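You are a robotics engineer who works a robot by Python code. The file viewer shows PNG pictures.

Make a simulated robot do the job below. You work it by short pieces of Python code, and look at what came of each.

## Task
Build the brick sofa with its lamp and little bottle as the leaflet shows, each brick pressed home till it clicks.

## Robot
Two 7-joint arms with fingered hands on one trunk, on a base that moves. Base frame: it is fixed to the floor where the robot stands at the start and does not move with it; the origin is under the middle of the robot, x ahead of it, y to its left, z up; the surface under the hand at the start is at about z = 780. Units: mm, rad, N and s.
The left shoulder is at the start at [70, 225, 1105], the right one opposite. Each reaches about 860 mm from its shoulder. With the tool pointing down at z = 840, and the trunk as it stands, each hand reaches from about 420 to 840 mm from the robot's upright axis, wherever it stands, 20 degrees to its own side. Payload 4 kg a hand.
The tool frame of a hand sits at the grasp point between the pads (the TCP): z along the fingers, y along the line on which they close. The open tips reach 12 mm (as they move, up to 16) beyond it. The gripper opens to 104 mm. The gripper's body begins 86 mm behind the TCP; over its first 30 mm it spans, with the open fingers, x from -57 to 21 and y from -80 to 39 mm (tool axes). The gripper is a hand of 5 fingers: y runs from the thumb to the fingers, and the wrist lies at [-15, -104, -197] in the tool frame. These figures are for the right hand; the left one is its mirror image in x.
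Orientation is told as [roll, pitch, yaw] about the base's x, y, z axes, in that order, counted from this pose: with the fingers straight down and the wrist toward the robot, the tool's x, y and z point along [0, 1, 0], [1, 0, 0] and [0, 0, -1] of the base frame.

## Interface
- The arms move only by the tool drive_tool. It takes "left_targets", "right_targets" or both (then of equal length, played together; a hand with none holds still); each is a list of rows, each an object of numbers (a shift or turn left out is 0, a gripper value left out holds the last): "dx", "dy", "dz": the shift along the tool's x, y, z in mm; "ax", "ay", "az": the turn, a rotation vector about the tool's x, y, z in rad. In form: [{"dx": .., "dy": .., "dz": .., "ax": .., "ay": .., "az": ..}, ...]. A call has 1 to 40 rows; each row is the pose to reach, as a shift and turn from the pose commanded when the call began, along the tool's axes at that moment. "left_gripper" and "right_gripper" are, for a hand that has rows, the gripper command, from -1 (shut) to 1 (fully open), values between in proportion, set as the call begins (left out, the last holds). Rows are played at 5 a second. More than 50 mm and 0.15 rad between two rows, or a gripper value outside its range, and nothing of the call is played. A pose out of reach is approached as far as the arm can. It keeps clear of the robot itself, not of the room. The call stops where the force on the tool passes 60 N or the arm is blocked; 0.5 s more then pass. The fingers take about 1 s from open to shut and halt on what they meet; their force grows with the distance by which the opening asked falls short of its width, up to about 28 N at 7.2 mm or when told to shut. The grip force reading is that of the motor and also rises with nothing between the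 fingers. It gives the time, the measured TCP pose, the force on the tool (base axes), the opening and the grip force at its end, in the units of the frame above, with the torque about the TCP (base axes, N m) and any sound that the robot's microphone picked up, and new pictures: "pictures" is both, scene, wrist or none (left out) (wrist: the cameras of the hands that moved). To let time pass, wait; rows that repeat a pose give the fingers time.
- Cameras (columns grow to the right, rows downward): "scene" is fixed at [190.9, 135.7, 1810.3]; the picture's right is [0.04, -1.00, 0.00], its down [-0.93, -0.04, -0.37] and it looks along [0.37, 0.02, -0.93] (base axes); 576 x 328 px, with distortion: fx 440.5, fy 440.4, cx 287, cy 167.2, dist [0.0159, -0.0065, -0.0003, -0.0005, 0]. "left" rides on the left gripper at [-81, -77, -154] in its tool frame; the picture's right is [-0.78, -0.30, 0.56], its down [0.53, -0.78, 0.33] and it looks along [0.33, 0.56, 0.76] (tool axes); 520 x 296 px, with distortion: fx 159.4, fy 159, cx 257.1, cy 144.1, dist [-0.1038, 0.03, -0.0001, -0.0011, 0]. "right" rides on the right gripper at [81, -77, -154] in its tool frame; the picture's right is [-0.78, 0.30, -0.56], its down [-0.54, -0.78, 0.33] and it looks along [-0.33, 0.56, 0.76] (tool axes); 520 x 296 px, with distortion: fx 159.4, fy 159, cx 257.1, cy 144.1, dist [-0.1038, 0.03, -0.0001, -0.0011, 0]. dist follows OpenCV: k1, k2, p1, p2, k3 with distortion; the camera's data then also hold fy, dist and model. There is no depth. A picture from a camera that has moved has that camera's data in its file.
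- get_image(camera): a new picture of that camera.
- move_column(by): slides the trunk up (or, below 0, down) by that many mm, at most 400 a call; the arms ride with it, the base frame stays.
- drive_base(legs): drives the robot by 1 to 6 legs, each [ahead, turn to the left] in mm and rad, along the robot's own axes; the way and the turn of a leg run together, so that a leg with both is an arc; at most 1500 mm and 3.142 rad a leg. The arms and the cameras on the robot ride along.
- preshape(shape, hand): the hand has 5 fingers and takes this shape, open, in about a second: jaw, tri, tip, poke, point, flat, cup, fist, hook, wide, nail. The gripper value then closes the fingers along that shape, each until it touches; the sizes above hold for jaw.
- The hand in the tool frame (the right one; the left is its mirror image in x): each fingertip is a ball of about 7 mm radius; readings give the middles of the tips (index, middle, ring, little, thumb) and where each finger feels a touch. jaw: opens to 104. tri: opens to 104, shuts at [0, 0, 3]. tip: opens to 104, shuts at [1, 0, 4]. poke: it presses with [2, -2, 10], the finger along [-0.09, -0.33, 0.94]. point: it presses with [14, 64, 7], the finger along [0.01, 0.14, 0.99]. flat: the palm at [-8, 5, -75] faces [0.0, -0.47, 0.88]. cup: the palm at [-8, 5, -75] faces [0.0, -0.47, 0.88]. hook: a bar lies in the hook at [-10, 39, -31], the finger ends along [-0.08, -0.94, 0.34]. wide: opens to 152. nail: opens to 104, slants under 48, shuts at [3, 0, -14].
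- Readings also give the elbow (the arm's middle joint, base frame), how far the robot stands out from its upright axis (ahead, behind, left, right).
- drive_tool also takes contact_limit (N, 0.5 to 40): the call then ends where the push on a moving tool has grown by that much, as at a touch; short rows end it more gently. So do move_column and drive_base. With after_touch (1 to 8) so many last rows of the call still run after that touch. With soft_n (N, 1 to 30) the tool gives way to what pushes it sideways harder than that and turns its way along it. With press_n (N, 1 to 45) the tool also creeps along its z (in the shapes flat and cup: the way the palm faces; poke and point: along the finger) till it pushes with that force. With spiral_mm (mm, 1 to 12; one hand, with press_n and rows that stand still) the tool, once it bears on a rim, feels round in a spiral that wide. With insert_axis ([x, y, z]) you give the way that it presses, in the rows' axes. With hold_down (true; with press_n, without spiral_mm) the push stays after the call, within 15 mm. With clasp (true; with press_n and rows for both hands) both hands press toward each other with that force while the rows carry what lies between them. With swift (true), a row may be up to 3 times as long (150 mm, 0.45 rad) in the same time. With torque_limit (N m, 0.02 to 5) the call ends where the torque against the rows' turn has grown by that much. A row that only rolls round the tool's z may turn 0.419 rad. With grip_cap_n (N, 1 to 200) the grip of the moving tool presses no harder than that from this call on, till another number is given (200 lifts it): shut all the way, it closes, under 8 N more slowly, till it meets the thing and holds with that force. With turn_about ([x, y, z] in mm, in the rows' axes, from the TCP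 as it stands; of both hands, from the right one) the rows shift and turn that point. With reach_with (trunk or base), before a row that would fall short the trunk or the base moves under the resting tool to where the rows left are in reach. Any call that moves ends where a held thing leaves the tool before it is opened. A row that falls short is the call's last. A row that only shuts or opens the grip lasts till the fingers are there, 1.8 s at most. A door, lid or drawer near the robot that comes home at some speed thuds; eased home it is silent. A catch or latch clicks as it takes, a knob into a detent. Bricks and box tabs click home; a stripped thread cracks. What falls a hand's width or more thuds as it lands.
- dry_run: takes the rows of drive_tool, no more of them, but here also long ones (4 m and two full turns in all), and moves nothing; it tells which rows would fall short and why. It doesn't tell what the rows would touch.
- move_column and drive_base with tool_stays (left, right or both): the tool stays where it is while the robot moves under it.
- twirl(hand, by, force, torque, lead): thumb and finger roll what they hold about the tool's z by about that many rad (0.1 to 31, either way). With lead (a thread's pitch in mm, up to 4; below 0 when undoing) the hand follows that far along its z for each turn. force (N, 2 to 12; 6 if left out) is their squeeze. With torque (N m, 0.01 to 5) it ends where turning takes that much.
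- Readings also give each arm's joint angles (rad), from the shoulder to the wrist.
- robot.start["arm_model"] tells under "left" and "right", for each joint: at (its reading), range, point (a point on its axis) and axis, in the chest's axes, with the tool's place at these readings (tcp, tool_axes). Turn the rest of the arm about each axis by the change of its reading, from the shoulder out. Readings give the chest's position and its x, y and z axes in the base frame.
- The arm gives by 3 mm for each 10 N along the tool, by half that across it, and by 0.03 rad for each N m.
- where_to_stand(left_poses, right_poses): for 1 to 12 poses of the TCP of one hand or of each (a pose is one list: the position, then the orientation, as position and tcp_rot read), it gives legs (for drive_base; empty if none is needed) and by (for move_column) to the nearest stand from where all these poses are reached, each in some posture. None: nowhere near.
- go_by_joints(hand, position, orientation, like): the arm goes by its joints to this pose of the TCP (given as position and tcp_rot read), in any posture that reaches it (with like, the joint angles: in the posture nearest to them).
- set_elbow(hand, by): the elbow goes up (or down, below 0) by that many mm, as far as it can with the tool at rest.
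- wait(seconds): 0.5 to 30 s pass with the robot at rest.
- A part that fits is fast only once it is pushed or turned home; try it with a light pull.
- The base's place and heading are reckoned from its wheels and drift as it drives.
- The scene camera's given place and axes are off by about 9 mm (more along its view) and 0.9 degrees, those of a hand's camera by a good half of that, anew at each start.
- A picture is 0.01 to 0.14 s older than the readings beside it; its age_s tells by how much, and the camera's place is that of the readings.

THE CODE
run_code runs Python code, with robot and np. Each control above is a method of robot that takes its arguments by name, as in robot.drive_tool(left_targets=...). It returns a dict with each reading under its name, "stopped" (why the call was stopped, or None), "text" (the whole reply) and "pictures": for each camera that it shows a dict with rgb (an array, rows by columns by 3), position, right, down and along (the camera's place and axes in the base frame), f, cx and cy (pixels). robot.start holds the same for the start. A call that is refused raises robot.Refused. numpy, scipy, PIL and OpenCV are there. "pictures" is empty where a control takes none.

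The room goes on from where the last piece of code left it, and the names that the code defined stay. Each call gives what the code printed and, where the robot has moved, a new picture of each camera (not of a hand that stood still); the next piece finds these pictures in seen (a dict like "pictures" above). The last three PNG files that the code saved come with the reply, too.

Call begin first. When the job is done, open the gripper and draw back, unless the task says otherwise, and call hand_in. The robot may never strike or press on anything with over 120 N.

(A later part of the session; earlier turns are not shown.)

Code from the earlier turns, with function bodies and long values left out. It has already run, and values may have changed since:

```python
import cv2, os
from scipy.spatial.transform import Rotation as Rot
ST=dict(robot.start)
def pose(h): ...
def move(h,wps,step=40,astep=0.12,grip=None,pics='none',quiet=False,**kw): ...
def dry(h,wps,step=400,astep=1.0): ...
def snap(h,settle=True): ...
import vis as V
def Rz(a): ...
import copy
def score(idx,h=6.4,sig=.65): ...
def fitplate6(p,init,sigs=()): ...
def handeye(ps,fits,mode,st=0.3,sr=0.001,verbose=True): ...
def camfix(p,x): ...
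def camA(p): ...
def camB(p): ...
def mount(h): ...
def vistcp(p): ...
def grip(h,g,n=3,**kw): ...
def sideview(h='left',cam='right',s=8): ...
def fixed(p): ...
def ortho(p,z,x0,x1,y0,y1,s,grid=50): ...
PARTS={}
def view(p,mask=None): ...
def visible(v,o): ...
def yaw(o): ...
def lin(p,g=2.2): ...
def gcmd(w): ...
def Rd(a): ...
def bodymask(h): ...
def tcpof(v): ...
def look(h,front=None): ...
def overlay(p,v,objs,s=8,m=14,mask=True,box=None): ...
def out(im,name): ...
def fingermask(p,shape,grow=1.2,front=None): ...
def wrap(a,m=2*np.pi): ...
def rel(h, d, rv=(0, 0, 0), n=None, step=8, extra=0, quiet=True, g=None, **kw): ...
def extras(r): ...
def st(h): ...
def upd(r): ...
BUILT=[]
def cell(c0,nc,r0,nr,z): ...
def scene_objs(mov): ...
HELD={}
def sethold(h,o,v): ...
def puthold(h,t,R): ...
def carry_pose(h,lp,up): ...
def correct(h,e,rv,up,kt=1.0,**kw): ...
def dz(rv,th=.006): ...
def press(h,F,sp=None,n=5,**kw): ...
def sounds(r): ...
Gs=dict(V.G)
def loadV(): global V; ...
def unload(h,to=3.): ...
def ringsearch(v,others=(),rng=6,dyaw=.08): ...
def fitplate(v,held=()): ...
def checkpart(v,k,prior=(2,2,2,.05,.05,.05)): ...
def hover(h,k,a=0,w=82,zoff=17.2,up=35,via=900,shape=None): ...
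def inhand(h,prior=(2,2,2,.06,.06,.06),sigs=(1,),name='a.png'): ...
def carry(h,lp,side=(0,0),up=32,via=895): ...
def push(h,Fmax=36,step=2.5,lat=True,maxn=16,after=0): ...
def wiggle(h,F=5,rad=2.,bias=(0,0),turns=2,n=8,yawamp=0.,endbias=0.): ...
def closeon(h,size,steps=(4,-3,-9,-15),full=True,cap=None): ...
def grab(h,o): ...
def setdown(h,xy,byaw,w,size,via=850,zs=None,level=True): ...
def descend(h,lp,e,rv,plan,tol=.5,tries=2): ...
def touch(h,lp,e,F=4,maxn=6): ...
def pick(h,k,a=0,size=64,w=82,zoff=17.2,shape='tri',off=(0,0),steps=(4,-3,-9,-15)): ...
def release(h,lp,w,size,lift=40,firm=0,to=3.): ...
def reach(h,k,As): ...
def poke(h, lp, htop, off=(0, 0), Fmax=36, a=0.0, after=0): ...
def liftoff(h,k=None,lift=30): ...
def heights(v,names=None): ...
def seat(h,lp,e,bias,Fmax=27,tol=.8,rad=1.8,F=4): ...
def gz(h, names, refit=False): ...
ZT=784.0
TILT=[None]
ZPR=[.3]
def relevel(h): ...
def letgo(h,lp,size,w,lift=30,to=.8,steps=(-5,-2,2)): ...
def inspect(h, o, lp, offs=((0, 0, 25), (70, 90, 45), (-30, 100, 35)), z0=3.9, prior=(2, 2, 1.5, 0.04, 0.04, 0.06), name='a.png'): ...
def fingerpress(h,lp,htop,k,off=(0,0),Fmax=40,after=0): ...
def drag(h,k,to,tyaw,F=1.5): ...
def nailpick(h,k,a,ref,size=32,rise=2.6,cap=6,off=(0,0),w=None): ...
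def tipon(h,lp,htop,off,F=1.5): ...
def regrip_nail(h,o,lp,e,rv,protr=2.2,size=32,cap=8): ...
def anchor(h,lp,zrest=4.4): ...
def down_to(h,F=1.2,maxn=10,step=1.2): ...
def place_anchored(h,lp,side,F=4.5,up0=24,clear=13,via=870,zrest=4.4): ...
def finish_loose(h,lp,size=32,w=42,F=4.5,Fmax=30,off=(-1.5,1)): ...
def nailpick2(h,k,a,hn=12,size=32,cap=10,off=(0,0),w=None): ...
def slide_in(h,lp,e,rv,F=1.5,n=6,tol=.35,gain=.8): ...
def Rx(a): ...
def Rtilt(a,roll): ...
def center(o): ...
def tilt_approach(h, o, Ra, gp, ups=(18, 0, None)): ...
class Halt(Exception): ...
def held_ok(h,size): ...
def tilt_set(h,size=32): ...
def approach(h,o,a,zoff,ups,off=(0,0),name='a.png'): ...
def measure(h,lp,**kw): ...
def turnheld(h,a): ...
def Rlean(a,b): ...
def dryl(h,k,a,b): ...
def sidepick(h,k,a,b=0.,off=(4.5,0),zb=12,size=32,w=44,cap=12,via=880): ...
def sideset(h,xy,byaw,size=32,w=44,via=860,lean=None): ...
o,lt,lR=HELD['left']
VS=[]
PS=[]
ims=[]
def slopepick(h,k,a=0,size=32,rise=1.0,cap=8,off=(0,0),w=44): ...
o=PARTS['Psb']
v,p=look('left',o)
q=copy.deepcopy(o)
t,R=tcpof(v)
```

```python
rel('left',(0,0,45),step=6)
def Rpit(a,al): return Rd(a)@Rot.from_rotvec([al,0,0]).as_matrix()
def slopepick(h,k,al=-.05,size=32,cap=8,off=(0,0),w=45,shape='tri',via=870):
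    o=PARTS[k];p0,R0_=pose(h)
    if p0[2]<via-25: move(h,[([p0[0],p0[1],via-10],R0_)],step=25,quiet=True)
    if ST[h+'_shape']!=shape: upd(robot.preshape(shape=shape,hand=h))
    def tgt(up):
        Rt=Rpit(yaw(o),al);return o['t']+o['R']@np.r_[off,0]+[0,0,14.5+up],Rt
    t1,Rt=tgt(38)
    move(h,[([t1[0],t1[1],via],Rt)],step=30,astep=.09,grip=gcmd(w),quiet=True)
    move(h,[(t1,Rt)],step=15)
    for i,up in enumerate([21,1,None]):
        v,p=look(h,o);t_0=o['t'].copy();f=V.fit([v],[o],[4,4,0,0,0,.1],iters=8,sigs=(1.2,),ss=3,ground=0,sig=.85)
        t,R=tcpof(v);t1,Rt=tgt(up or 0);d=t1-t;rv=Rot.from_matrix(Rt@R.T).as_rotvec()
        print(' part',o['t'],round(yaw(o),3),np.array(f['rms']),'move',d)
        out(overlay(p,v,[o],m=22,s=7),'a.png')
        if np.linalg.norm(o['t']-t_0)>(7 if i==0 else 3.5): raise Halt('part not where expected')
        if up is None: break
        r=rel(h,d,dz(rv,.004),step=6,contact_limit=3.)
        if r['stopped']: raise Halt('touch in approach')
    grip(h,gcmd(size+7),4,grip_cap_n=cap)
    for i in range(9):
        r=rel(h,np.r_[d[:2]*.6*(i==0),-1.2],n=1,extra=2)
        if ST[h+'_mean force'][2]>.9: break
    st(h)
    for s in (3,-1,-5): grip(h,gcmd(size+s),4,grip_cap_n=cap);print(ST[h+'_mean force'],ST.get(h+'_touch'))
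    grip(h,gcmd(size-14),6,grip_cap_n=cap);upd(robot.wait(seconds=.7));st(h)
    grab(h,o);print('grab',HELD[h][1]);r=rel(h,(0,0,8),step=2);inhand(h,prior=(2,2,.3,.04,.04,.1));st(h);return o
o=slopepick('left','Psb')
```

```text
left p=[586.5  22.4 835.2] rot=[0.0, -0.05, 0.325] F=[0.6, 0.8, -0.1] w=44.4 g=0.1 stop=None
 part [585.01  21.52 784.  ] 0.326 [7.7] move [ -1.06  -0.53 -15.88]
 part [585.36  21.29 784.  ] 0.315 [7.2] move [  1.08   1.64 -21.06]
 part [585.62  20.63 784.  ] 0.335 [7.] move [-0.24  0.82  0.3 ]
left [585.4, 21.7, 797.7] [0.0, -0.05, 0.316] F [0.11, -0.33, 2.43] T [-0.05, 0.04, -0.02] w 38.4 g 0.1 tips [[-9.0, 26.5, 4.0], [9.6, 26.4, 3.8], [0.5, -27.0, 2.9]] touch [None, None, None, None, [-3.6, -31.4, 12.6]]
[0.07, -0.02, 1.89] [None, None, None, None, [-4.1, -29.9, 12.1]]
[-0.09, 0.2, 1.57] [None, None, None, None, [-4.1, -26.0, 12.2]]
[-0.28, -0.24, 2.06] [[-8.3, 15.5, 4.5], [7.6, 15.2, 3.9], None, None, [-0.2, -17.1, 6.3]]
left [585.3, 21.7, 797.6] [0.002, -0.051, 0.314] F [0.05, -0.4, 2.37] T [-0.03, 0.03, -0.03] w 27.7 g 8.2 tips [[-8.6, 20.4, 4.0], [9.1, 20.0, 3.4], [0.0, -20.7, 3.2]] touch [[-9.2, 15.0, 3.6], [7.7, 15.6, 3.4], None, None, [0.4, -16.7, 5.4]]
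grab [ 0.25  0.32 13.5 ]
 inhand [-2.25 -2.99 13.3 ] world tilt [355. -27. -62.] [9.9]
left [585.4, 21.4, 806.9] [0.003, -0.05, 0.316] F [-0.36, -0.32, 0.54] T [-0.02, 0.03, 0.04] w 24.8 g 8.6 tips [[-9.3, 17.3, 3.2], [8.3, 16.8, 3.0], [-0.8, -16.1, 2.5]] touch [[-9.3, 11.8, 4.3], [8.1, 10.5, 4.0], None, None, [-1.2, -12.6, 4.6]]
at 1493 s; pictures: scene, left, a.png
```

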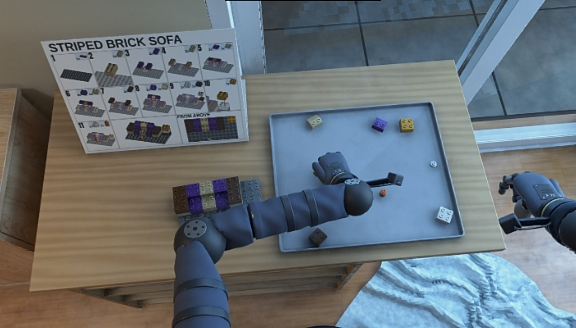

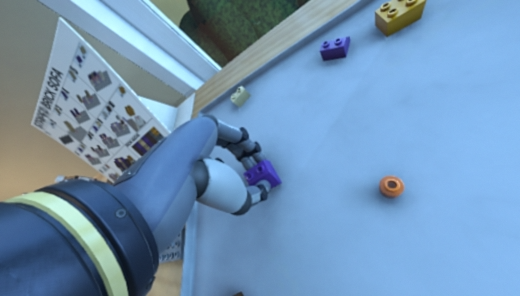

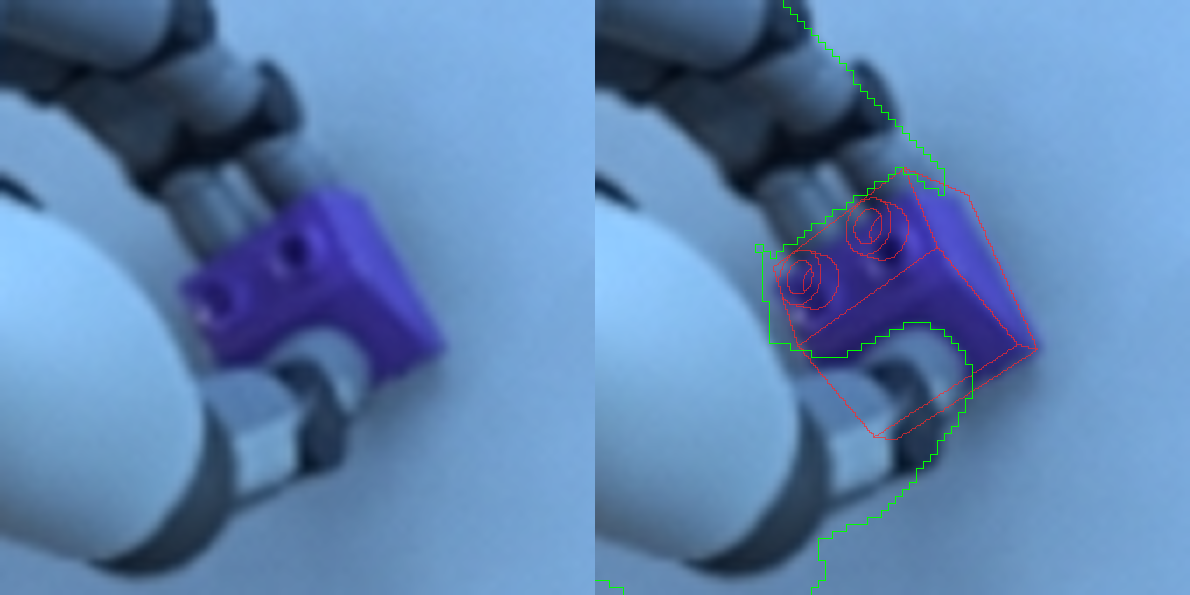

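```python
h='left'
r=rel(h,(0,0,-3),step=1,contact_limit=1.5);st(h)
for s in (22,26,30,35,44):
    grip(h,gcmd(s),3)
    if s in (26,30): rel(h,(0,0,-1.5),n=1,contact_limit=1.5)
st(h);rel(h,(0,0,35),step=6,contact_limit=4);HELD.pop(h,None)
o=PARTS['Psb'];o['t']=np.array([585.6,20.8,784.]);o['R']=Rz(.325)
v,p=look(h,o);f=V.fit([v],[o],[5,5,0,0,0,.2],iters=12,sigs=(2,1.5,1),ss=3,ground=0,sig=.85);print(o['t'],yaw(o),f['rms'])
out(overlay(p,v,[o],m=22,s=7),'a.png')
```

```text
left p=[585.4  21.  807. ] rot=[0.001, -0.05, 0.316] F=[-0.9, -1.1, 1.9] w=23.2 g=5.1 stop=stopped in row 3 (left hand): the force on the tool changed by as much as was asked; the commanded pose now lies on the row's line, as far along as the tool got
left [585.4, 21.0, 807.0] [0.001, -0.05, 0.316] F None T [-0.01, 0.05, -0.01] w 23.2 g 5.1 tips [[-8.2, 16.8, 2.8], [8.3, 16.8, 3.0], [0.0, -15.6, 1.1]] touch [[-7.9, 11.6, 4.7], [8.9, 11.5, 4.2], None, None, [-0.4, -12.2, 5.2]]
left [586.1, 20.9, 802.1] [0.004, -0.052, 0.317] F [-0.02, 0.32, -0.23] T [-0.05, 0.01, 0.02] w 44.2 g 0.1 tips [[-9.2, 29.3, 4.7], [8.2, 29.2, 4.1], [0.3, -30.6, 2.2]] touch None
[581.18  20.22 784.  ] 0.32520616894079674 [np.float64(7.2)]
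at 1502 s; pictures: scene, left, a.png
```

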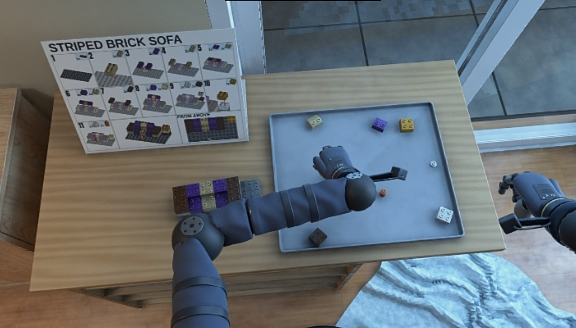

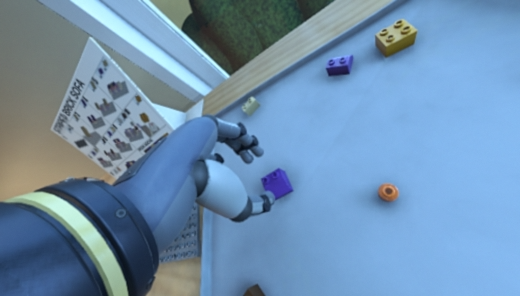

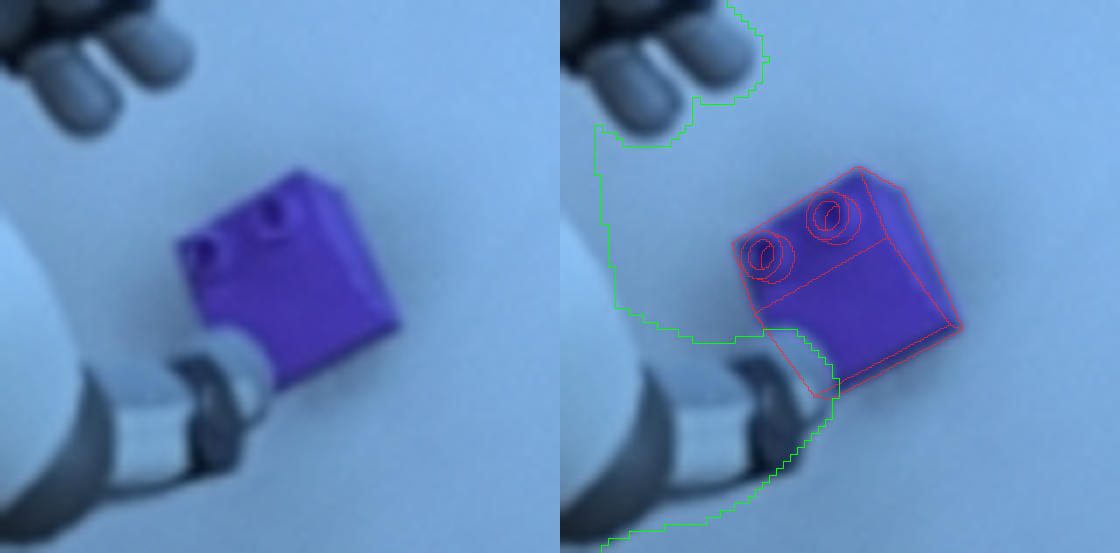

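```python
def slopedown(h,k,al=-.08,off=(0,11),w=44,via=870,b=0.):
    o=PARTS[k];p0,R0_=pose(h)
    if p0[2]<via-25: move(h,[([p0[0],p0[1],via-10],R0_)],step=25,quiet=True)
    if ST[h+'_shape']!='nail': upd(robot.preshape(shape='nail',hand=h))
    def tgt(up):
        Rt=Rlean(yaw(o),b)@Rot.from_rotvec([al,0,0]).as_matrix();return o['t']+o['R']@np.r_[off,0]+[0,0,4.5+up]-Rt@[-1,0,-6.8],Rt
    t1,Rt=tgt(42)
    move(h,[([t1[0],t1[1],via],Rt)],step=30,astep=.09,grip=gcmd(w),quiet=True)
    move(h,[(t1,Rt)],step=15)
    for i,up in enumerate([23,7,None]):
        v,p=look(h,o);t_0=o['t'].copy();f=V.fit([v],[o],[4,4,0,0,0,.1],iters=8,sigs=(1.2,),ss=3,ground=0,sig=.85)
        t,R=tcpof(v);t1,Rt=tgt(7 if up is None else up);d=t1-t;rv=Rot.from_matrix(Rt@R.T).as_rotvec()
        print(' part',o['t'],round(yaw(o),3),np.array(f['rms']),'move',d)
        out(overlay(p,v,[o],m=22,s=7),'a.png')
        if np.linalg.norm(o['t']-t_0)>(7 if i==0 else 3.5): raise Halt('part not where expected')
        if up is None: break
        r=rel(h,d,dz(rv,.004),step=6,contact_limit=3.)
        if r['stopped']: raise Halt('touch in approach')
    for i in range(14):
        r=rel(h,np.r_[d[:2]*.6*(i==0),-1.4],n=1,extra=2)
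        if ST[h+'_mean force'][2]>1.: break
    st(h);v,p=look(h,o);f=V.fit([v],[o],[2,2,0,0,0,.05],iters=8,ss=3,ground=0,sig=.85);t,R=tcpof(v);print('tcp in part',o['R'].T@(t-o['t']))
    out(overlay(p,v,[o],m=30,s=7),'a.png');return o
o=slopedown('left','Psb')
```

```text
left p=[576.9  32.7 822.4] rot=[0.001, -0.083, 0.326] F=[0.0, 0.2, -0.1] w=44.1 g=0.1 stop=None
 part [581.75  20.16 784.  ] 0.313 [8.] move [  1.67  -0.9  -17.55]
 part [581.88  20.32 784.  ] 0.321 [8.3] move [ -0.21  -0.1  -17.58]
 part [581.82  20.34 784.  ] 0.322 [6.7] move [ 0.65 -1.29 -0.24]
left [577.6, 32.0, 779.7] [0.001, -0.081, 0.323] F [-0.81, 0.18, 3.59] T [-0.03, 0.11, -0.01] w 43.8 g 0.1 tips [[-0.3, 28.8, -14.6], [-1.3, -30.3, -14.9]] touch [None, None, None, None, [3.4, -31.9, -6.8]]
tcp in part [-0.38 12.48 -4.44]
at 1515 s; pictures: scene, left, a.png
```

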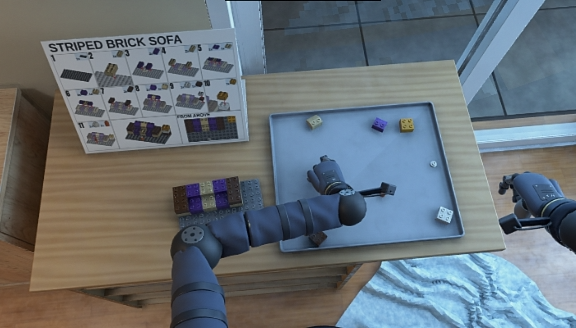

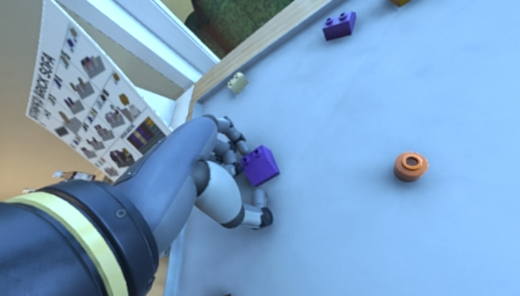

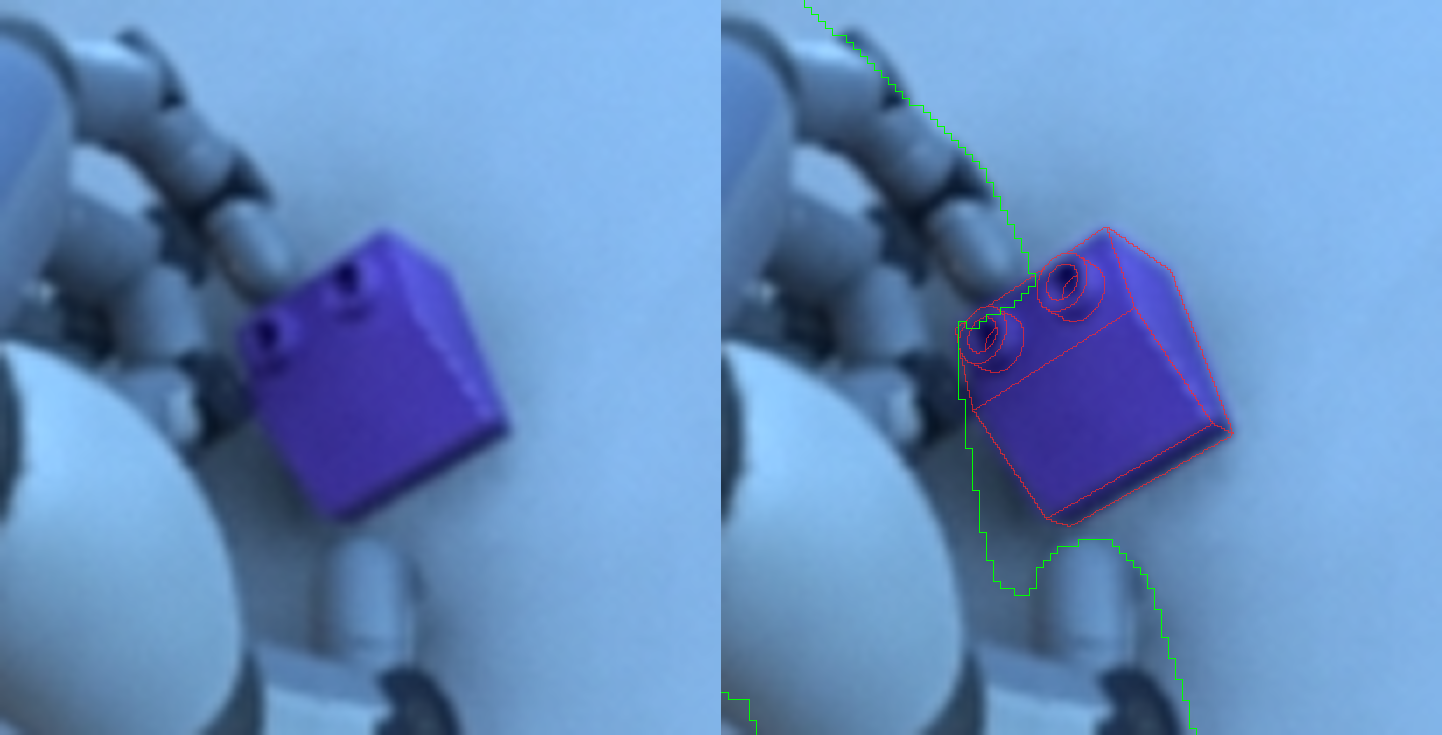

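```python
def slopeclose(h,o,dy=0,cap=8,size=32):
    r=rel(h,o['R']@[0,dy,0]+[0,0,.5+ST[h+'_mean force'][2]*.35],n=2,extra=2);st(h)
    for s in (6,2,-2): grip(h,gcmd(size+s),4,grip_cap_n=cap);print(ST[h+'_mean force'],ST.get(h+'_touch'))
    grip(h,gcmd(size-12),6,grip_cap_n=cap);upd(robot.wait(seconds=.7));st(h)
    grab(h,o);print('grab',HELD[h][1]);r=rel(h,(0,0,7),step=2);inhand(h,prior=(2,2,.3,.04,.04,.1));st(h)
slopeclose('left',o,dy=-1.5)
```

```text
left [579.6, 30.2, 779.3] [0.0, -0.082, 0.323] F [-0.09, -0.36, 0.67] T [0.0, 0.05, 0.0] w 43.8 g 0.1 tips [[-0.3, 28.8, -14.6], [-2.5, -29.4, -15.0]] touch [None, None, None, None, [1.5, -32.5, -7.1]]
[-0.16, 0.11, 0.42] None
[-0.03, 0.0, -0.21] None
[-0.04, 0.12, 0.37] [[-2.0, 15.8, -14.2], None, None, None, [-0.6, -16.0, -11.2]]
left [579.4, 30.1, 779.4] [0.0, -0.082, 0.323] F [-0.53, -0.24, 0.77] T [0.0, -0.03, -0.06] w 27.6 g 7.9 tips [[-1.3, 20.7, -13.5], [-2.0, -22.2, -15.2]] touch [[-1.1, 16.6, -12.4], None, None, None, [0.6, -16.0, -8.8]]
grab [-11.02   0.88  -4.44]
 inhand [-11.37   0.49  -4.59] world tilt [326. -14. -11.] [6.7]
left [578.1, 31.8, 785.0] [0.0, -0.082, 0.323] F [0.06, -0.28, -0.17] T [-0.02, -0.03, 0.02] w 27.8 g 8.0 tips [[-1.3, 20.7, -13.5], [-2.0, -22.2, -15.2]] touch [[-1.7, 16.7, -12.7], None, None, None, [0.6, -15.4, -8.6]]
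at 1525 s; pictures: scene, left, a.png
```

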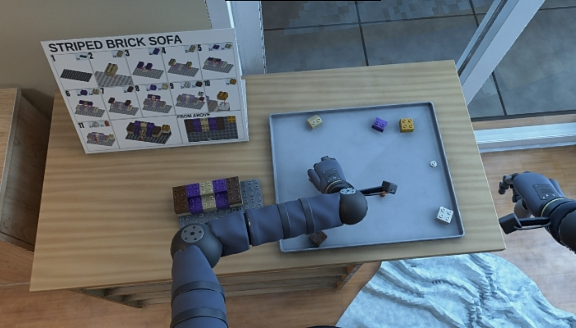

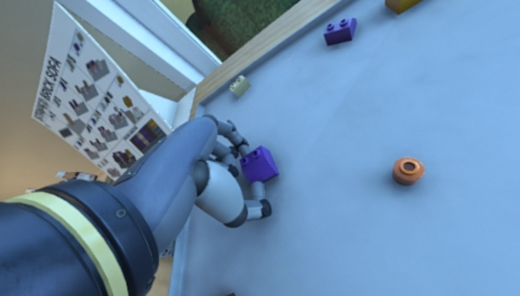

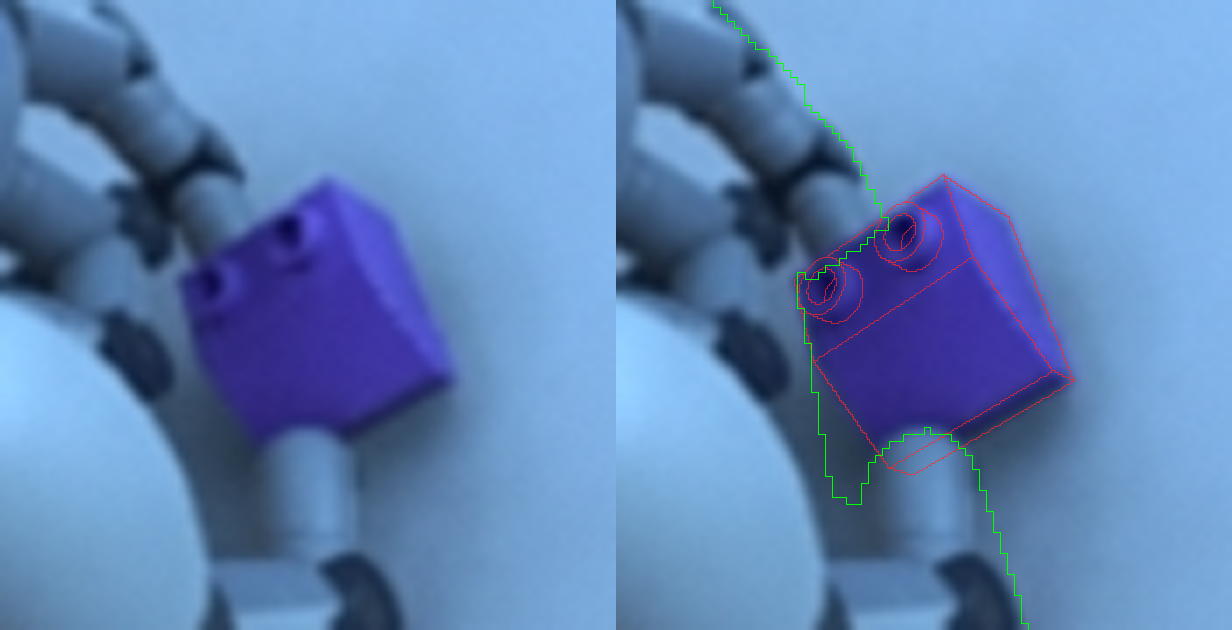

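```python
LPs=cell(6,2,5,2,38.4);TILT[0]=0.015;ZPR[0]=0.06
e,rv=place_anchored('left',LPs,(-1.5,-1.5),up0=26,clear=13,via=885)
```

```text
pl [510.4 298.3 780.7] 0.204 [8.3 5.4] inh [-11.3   0.3  -4.6] ERR [-3.32  1.45 27.86] rot [34. 25.  2.] F [ 0.2 -0.3 -0. ]
 pl [511.2 298.3 779.7] 0.206 [7.4 4.5] inh [-11.2   0.1  -4.6] ERR [-1.43 -2.13 12.25] rot [27.  4. -3.] F [-0.1  0.2 -0.2]
 pl [510.4 298.5 780.9] 0.206 [7.9 4.5] inh [-11.3   0.   -4.6] ERR [-1.77 -2.28  8.55] rot [23. 11. -2.] F [0.6 0.5 0.2]
 pl [511.3 298.9 781.5] 0.204 [7.3 4.2] inh [-11.7   0.9  -4.5] ERR [-0.77 -2.71  4.2 ] rot [13.  0. 33.] F [0.4 0.2 2.8]
 anchored by 0.2 ERR [-0.92 -2.81  4.4 ] [13.  0. 34.] inh [-11.77   0.74  -4.75]
 pl [510.8 298.6 781. ] 0.205 [7.9 4.1] inh [-11.6   0.7  -4.8] ERR [-0.95 -1.59  4.66] rot [ 20. -22.   2.] F [-0.  -0.3  2.7]
 pl [510.9 297.8 780.4] 0.197 [8.1 4.5] inh [-11.6  -0.1  -4.8] ERR [-0.54  0.46  4.49] rot [-13. -13.   1.] F [-0.7 -0.7  0.8]
 pl [510.6 297.4 780.2] 0.195 [8.5 4.5] inh [-11.1   0.3  -4.8] ERR [-0.03  0.56  3.87] rot [-30. -21. -14.] F [-0.1  0.8  1.6]
 pl [510.4 297.4 780.3] 0.192 [8.1 4.6] inh [-11.1   0.1  -4.8] ERR [-0.2   0.52  3.9 ] rot [-30. -22. -13.] F [0.1 0.8 0.8]
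 pl [511.6 298.  781.5] 0.185 [6.8 3.6] inh [-11.2   0.2  -4.8] ERR [0.06 0.63 3.75] rot [-31. -26.  -6.] F [-0.4 -0.4  0. ]
 pl [511.6 298.  781.5] 0.185 [7.7 4.2] inh [-11.    0.5  -4.8] ERR [0.21 0.84 3.49] rot [-39. -23. -11.] F [0.  0.  1.7]
 pl [512.1 297.3 781.3] 0.183 [7.4 4.4] inh [-10.9   0.5  -4.8] ERR [0.2  0.79 3.3 ] rot [-50. -19. -11.] F [0.2 1.4 2.3]
 caught
left [551.4, 308.0, 824.8] [-0.012, -0.076, 0.182] F [0.2, 1.44, 2.27] T [-0.04, 0.02, 0.01] w 27.6 g 7.9 tips [[-2.1, 20.9, -15.0], [-1.2, -20.7, -15.6]] touch [[0.4, 16.1, -10.6], None, None, None, [1.8, -15.5, -8.9]]
at 1547 s; pictures: scene, left, a.png
```

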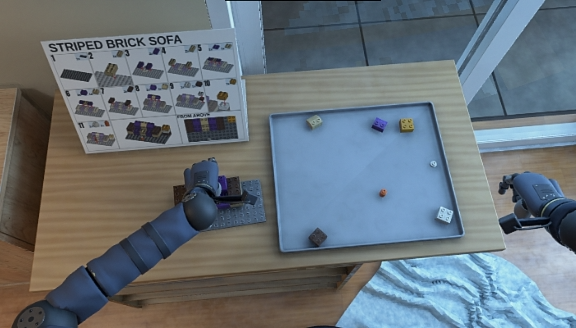

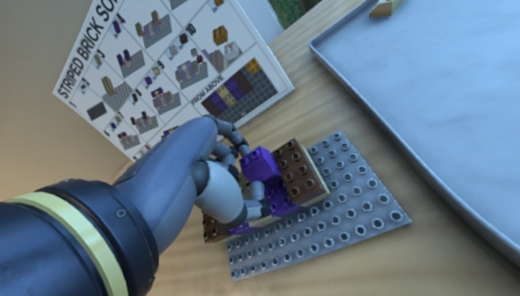

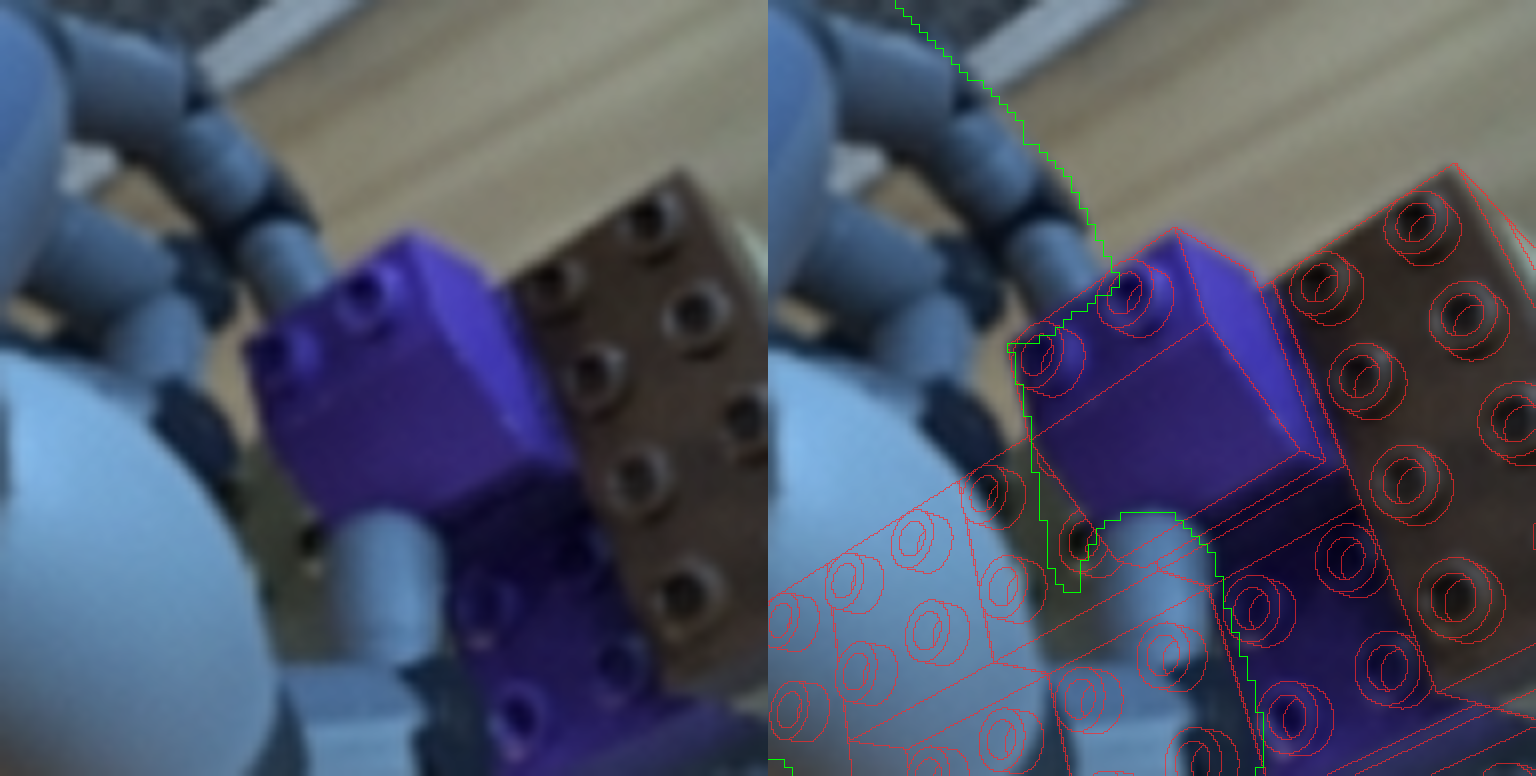

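```python
o=letgo('left',LPs,32,43,lift=32,to=1.2)
e,rv=inspect('left',o,LPs)
```

```text
unloaded [551.1, 308.6, 824.1] [0.1, 1.0, -0.7] [-0.03, -0.02, 0.0]
left [551.1, 308.7, 823.9] [-0.009, -0.076, 0.182] F [0.09, -0.08, 0.25] T [0.01, 0.01, 0.01] w 43.0 g 0.1 tips [[-0.9, 28.0, -13.8], [-0.3, -29.3, -15.2]] touch None
 inspect Psb ERR [0.37 0.14 4.13] rot [-16. -97.  -1.] [6.  5.7 4.3] sd [0.03 0.03 0.1 ]
at 1559 s; pictures: scene, left, a.png
```

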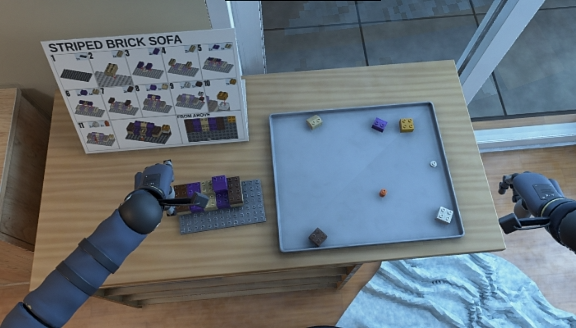

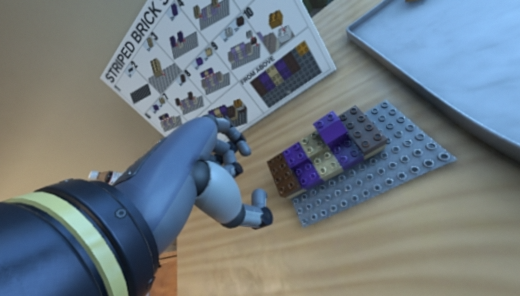

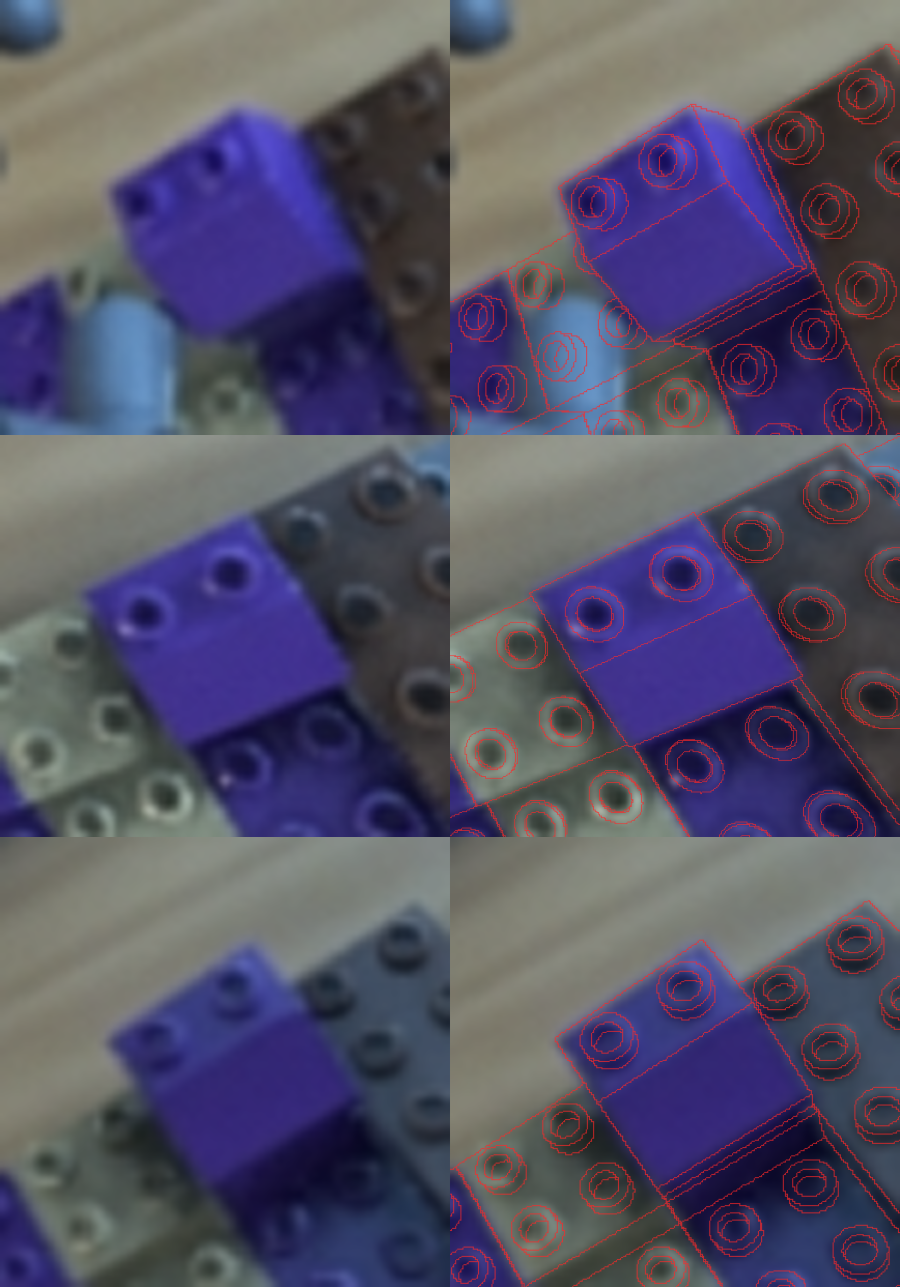

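```python
BUILT.append((o,LPs))
hd=fingerpress('left',LPs,19.2+3,'Psb',off=(3,0.5),Fmax=28,after=1);print(hd)
```

```text
tip off [-0.26 -1.8   1.01]
left p=[558.7 300.4 860.8] rot=[0.0, 0.001, 0.179] F=[0.2, 0.2, -0.1] w=0.0 g=0.0 stop=stopped in row 9 (left hand): the force on the tool changed by as much as was asked; the commanded pose now lies on the row's line, as far along as the tool got
left [558.7, 300.4, 860.8] [0.0, 0.001, 0.179] F None T [0.0, 0.0, -0.01] w 0.0 g 0.0 tips [[-2.2, 0.2, 3.1], [-5.6, -2.8, -40.3]] touch [[2.1, 3.7, 10.4], None, None, None, None]
push z/F 860.4/3 860.1/6 858.0/7 858.1/10 858.1/15 857.9/20 858.3/23 858.2/28 856.4/30* heard: click F [-0.51, 1.31, 29.95] T [0.06, 0.03, 0.0]
left [560.7, 300.5, 856.4] [-0.008, -0.022, 0.179] F [-0.51, 1.31, 29.95] T [0.06, 0.03, 0.0] w 0.0 g 0.0 tips [[-3.5, -3.4, 1.8], [-5.6, -2.8, -40.3]] touch [[0.8, -1.6, 9.2], None, None, None, None]
unloaded [559.0, 302.8, 858.2] [0.3, -1.4, 1.8] [0.03, 0.01, -0.01]
 plate [510.31 298.07 780.25] 0.18
 check Psb [ 1.23  1.38 -2.31] [-18.  13. -20.] [5.3] sd [0.28 0.37 0.8 ]
click
at 1582 s; pictures: scene, left, b.png
```

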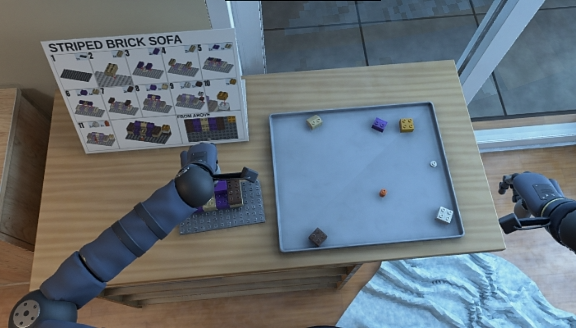

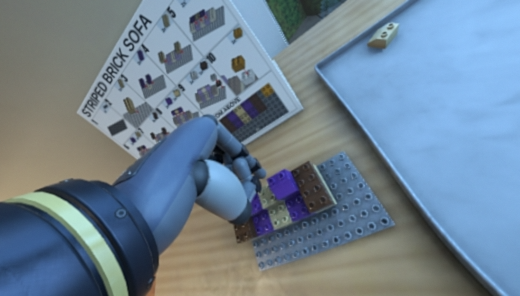

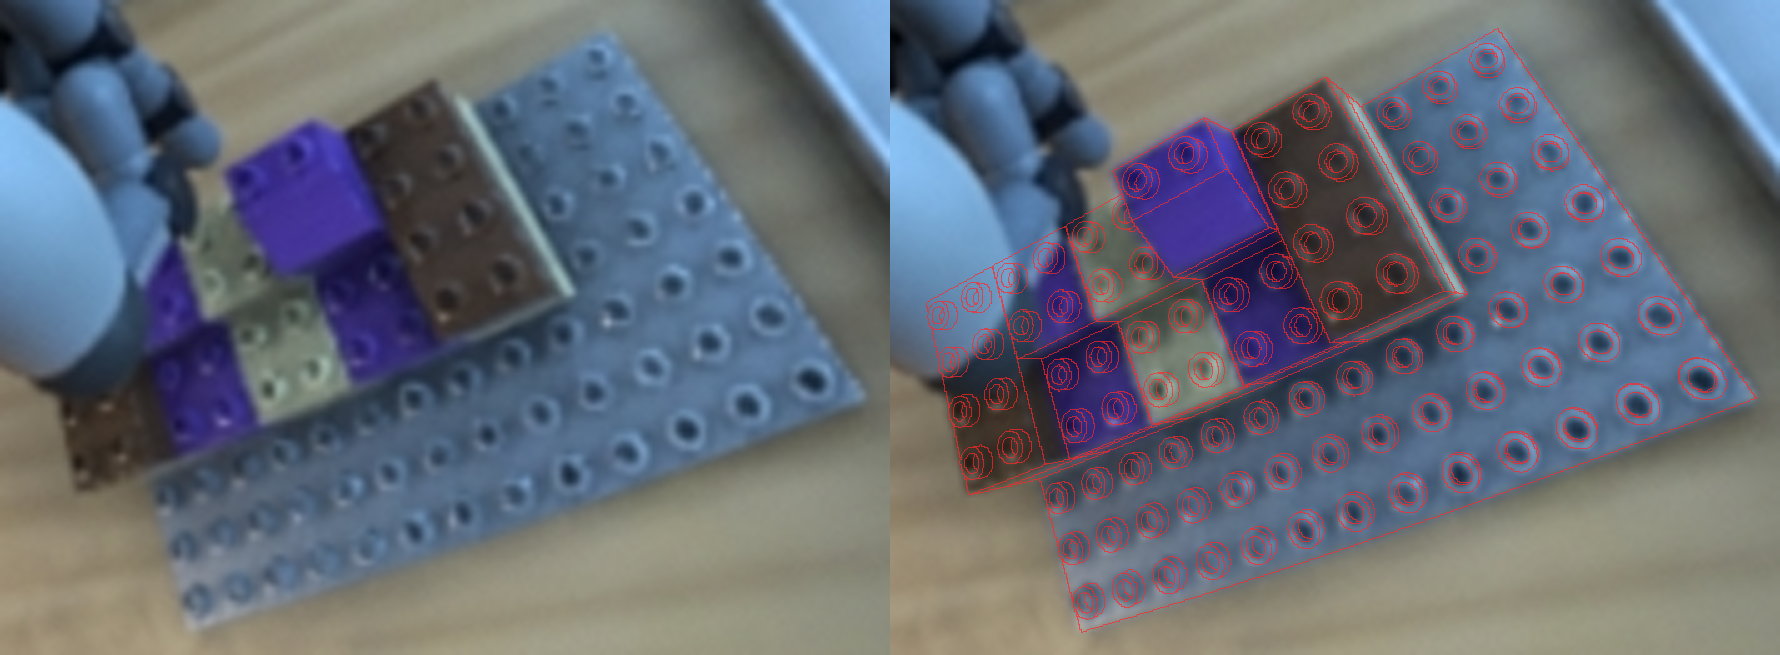

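```python
def verify(h,k,**kw):
    i=[j for j,(o,lp) in enumerate(BUILT) if o['name']==k][0];o,lp=BUILT.pop(i)
    try: e,rv=inspect(h,copy.deepcopy(o),lp,z0=0.5,**kw)
    finally: BUILT.insert(i,(o,lp))
    return e,rv
verify('left','Psb',name='b.png')
o=sidepick('left','Ts',np.pi/2,b=.28)
```

```text
inspect Psb ERR [ 0.49  0.22 -0.19] rot [  4. -12.   3.] [5.8 6.1 5.1] sd [0.05 0.03 0.14]
left p=[746.9  64.2 835.5] rot=[0.28, -0.001, -1.032] F=[0.0, -0.9, 1.0] w=42.8 g=0.2 stop=None
 part [749.75  68.2  784.  ] -2.597 [10.4] move [ -1.27   1.53 -15.61]
 part [750.17  69.25 784.  ] -2.6 [9.1] move [ -0.15  -0.02 -21.81]
 part [748.81  68.02 784.  ] -2.606 [6.9] move [-2.87  0.18  0.9 ]
left [745.2, 66.0, 800.0] [0.28, -0.001, -1.032] F [-0.16, -0.26, 0.16] T [-0.01, 0.02, 0.02] w 27.7 g 11.5 tips [[-0.1, 19.9, 3.9], [0.1, -20.8, 2.6]] touch [[-0.1, 14.8, 3.7], None, None, None, [0.0, -16.2, 2.7]]
 inhand [ 1.18  0.63 17.55] world tilt [-2586.    26.   -11.] [8.9]
left [745.0, 67.8, 825.6] [0.28, -0.001, -1.032] F [0.06, 0.33, 0.23] T [0.01, -0.04, 0.0] w 26.6 g 12.3 tips [[-0.1, 19.9, 3.9], [0.0, -21.8, 2.7]] touch [[-1.1, 15.5, 4.3], None, None, None, [0.7, -16.0, 3.0]]
at 1605 s; pictures: scene, left, b.png, a.png
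```

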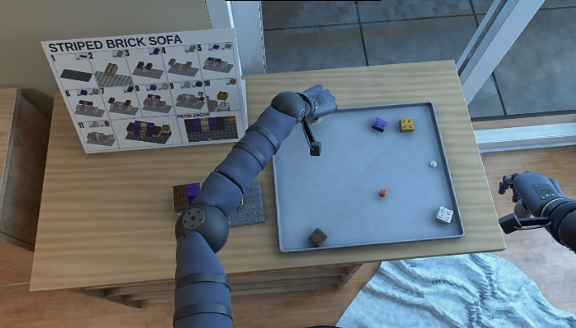

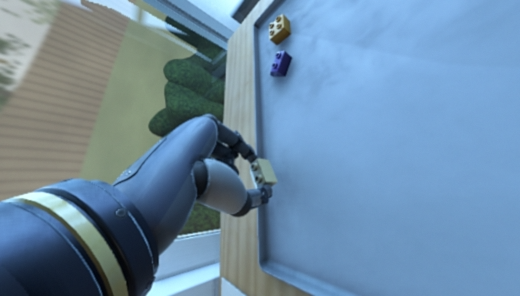

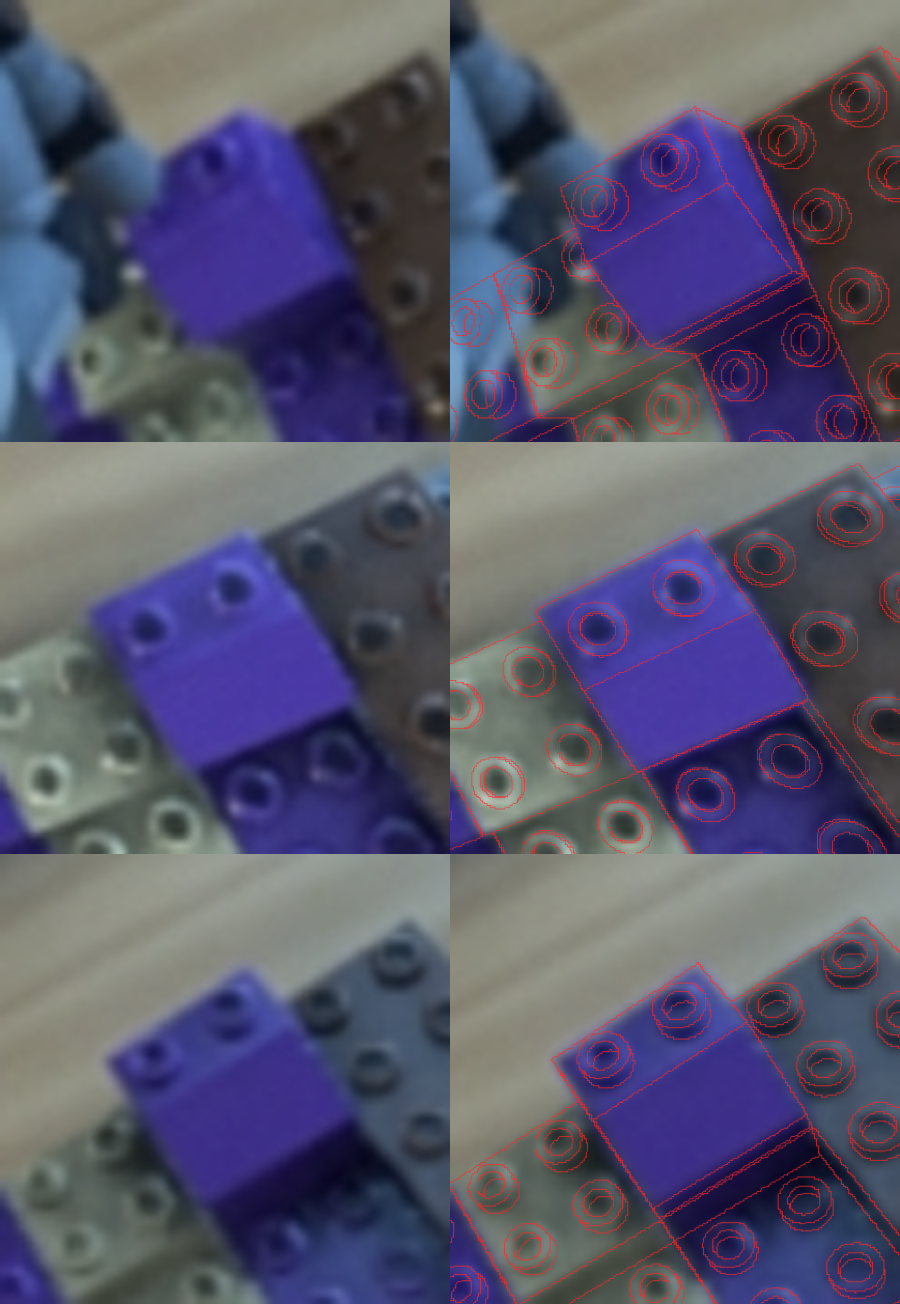

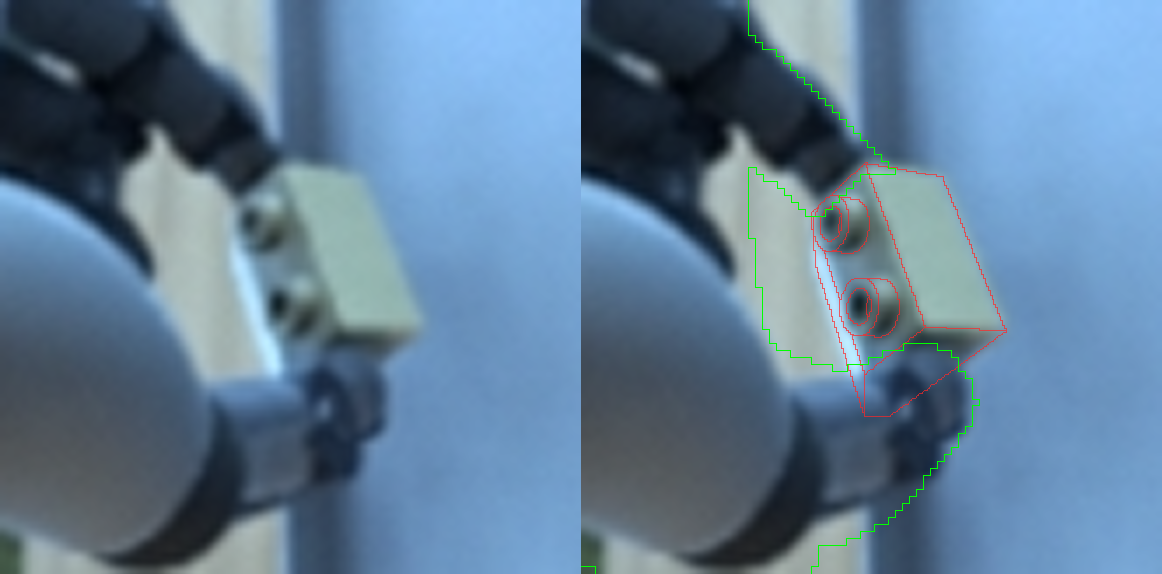

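```python
relevel('left');o,lt,lR=HELD['left']
for by in (-.6,-.8,-1.0):
    Rt=Rz(by)@lR.T;txt=dry('left',[([610,50,860],Rt),([610,50,800],Rt)]).split('\n')[0];print(by,txt[:150])
    if txt.startswith('every'): break
move('left',[([735,66,860],pose('left')[1])],step=10,quiet=True)
o=sideset('left',(610,50),by)
```

```text
-0.6 every row is in reach
left [615.0, 45.0, 799.4] [0.277, -0.002, 0.951] F [0.42, -0.19, 1.86] T [0.0, -0.01, 0.0] w 26.6 g 12.1 tips [[-0.1, 19.9, 3.9], [0.0, -21.8, 2.7]] touch [[0.4, 14.9, 4.0], None, None, None, [-0.8, -16.0, 3.5]]
 set Ts [610.9  49.4 784. ] -0.63 [8.9]
at 1625 s; pictures: scene, left, a.png
```

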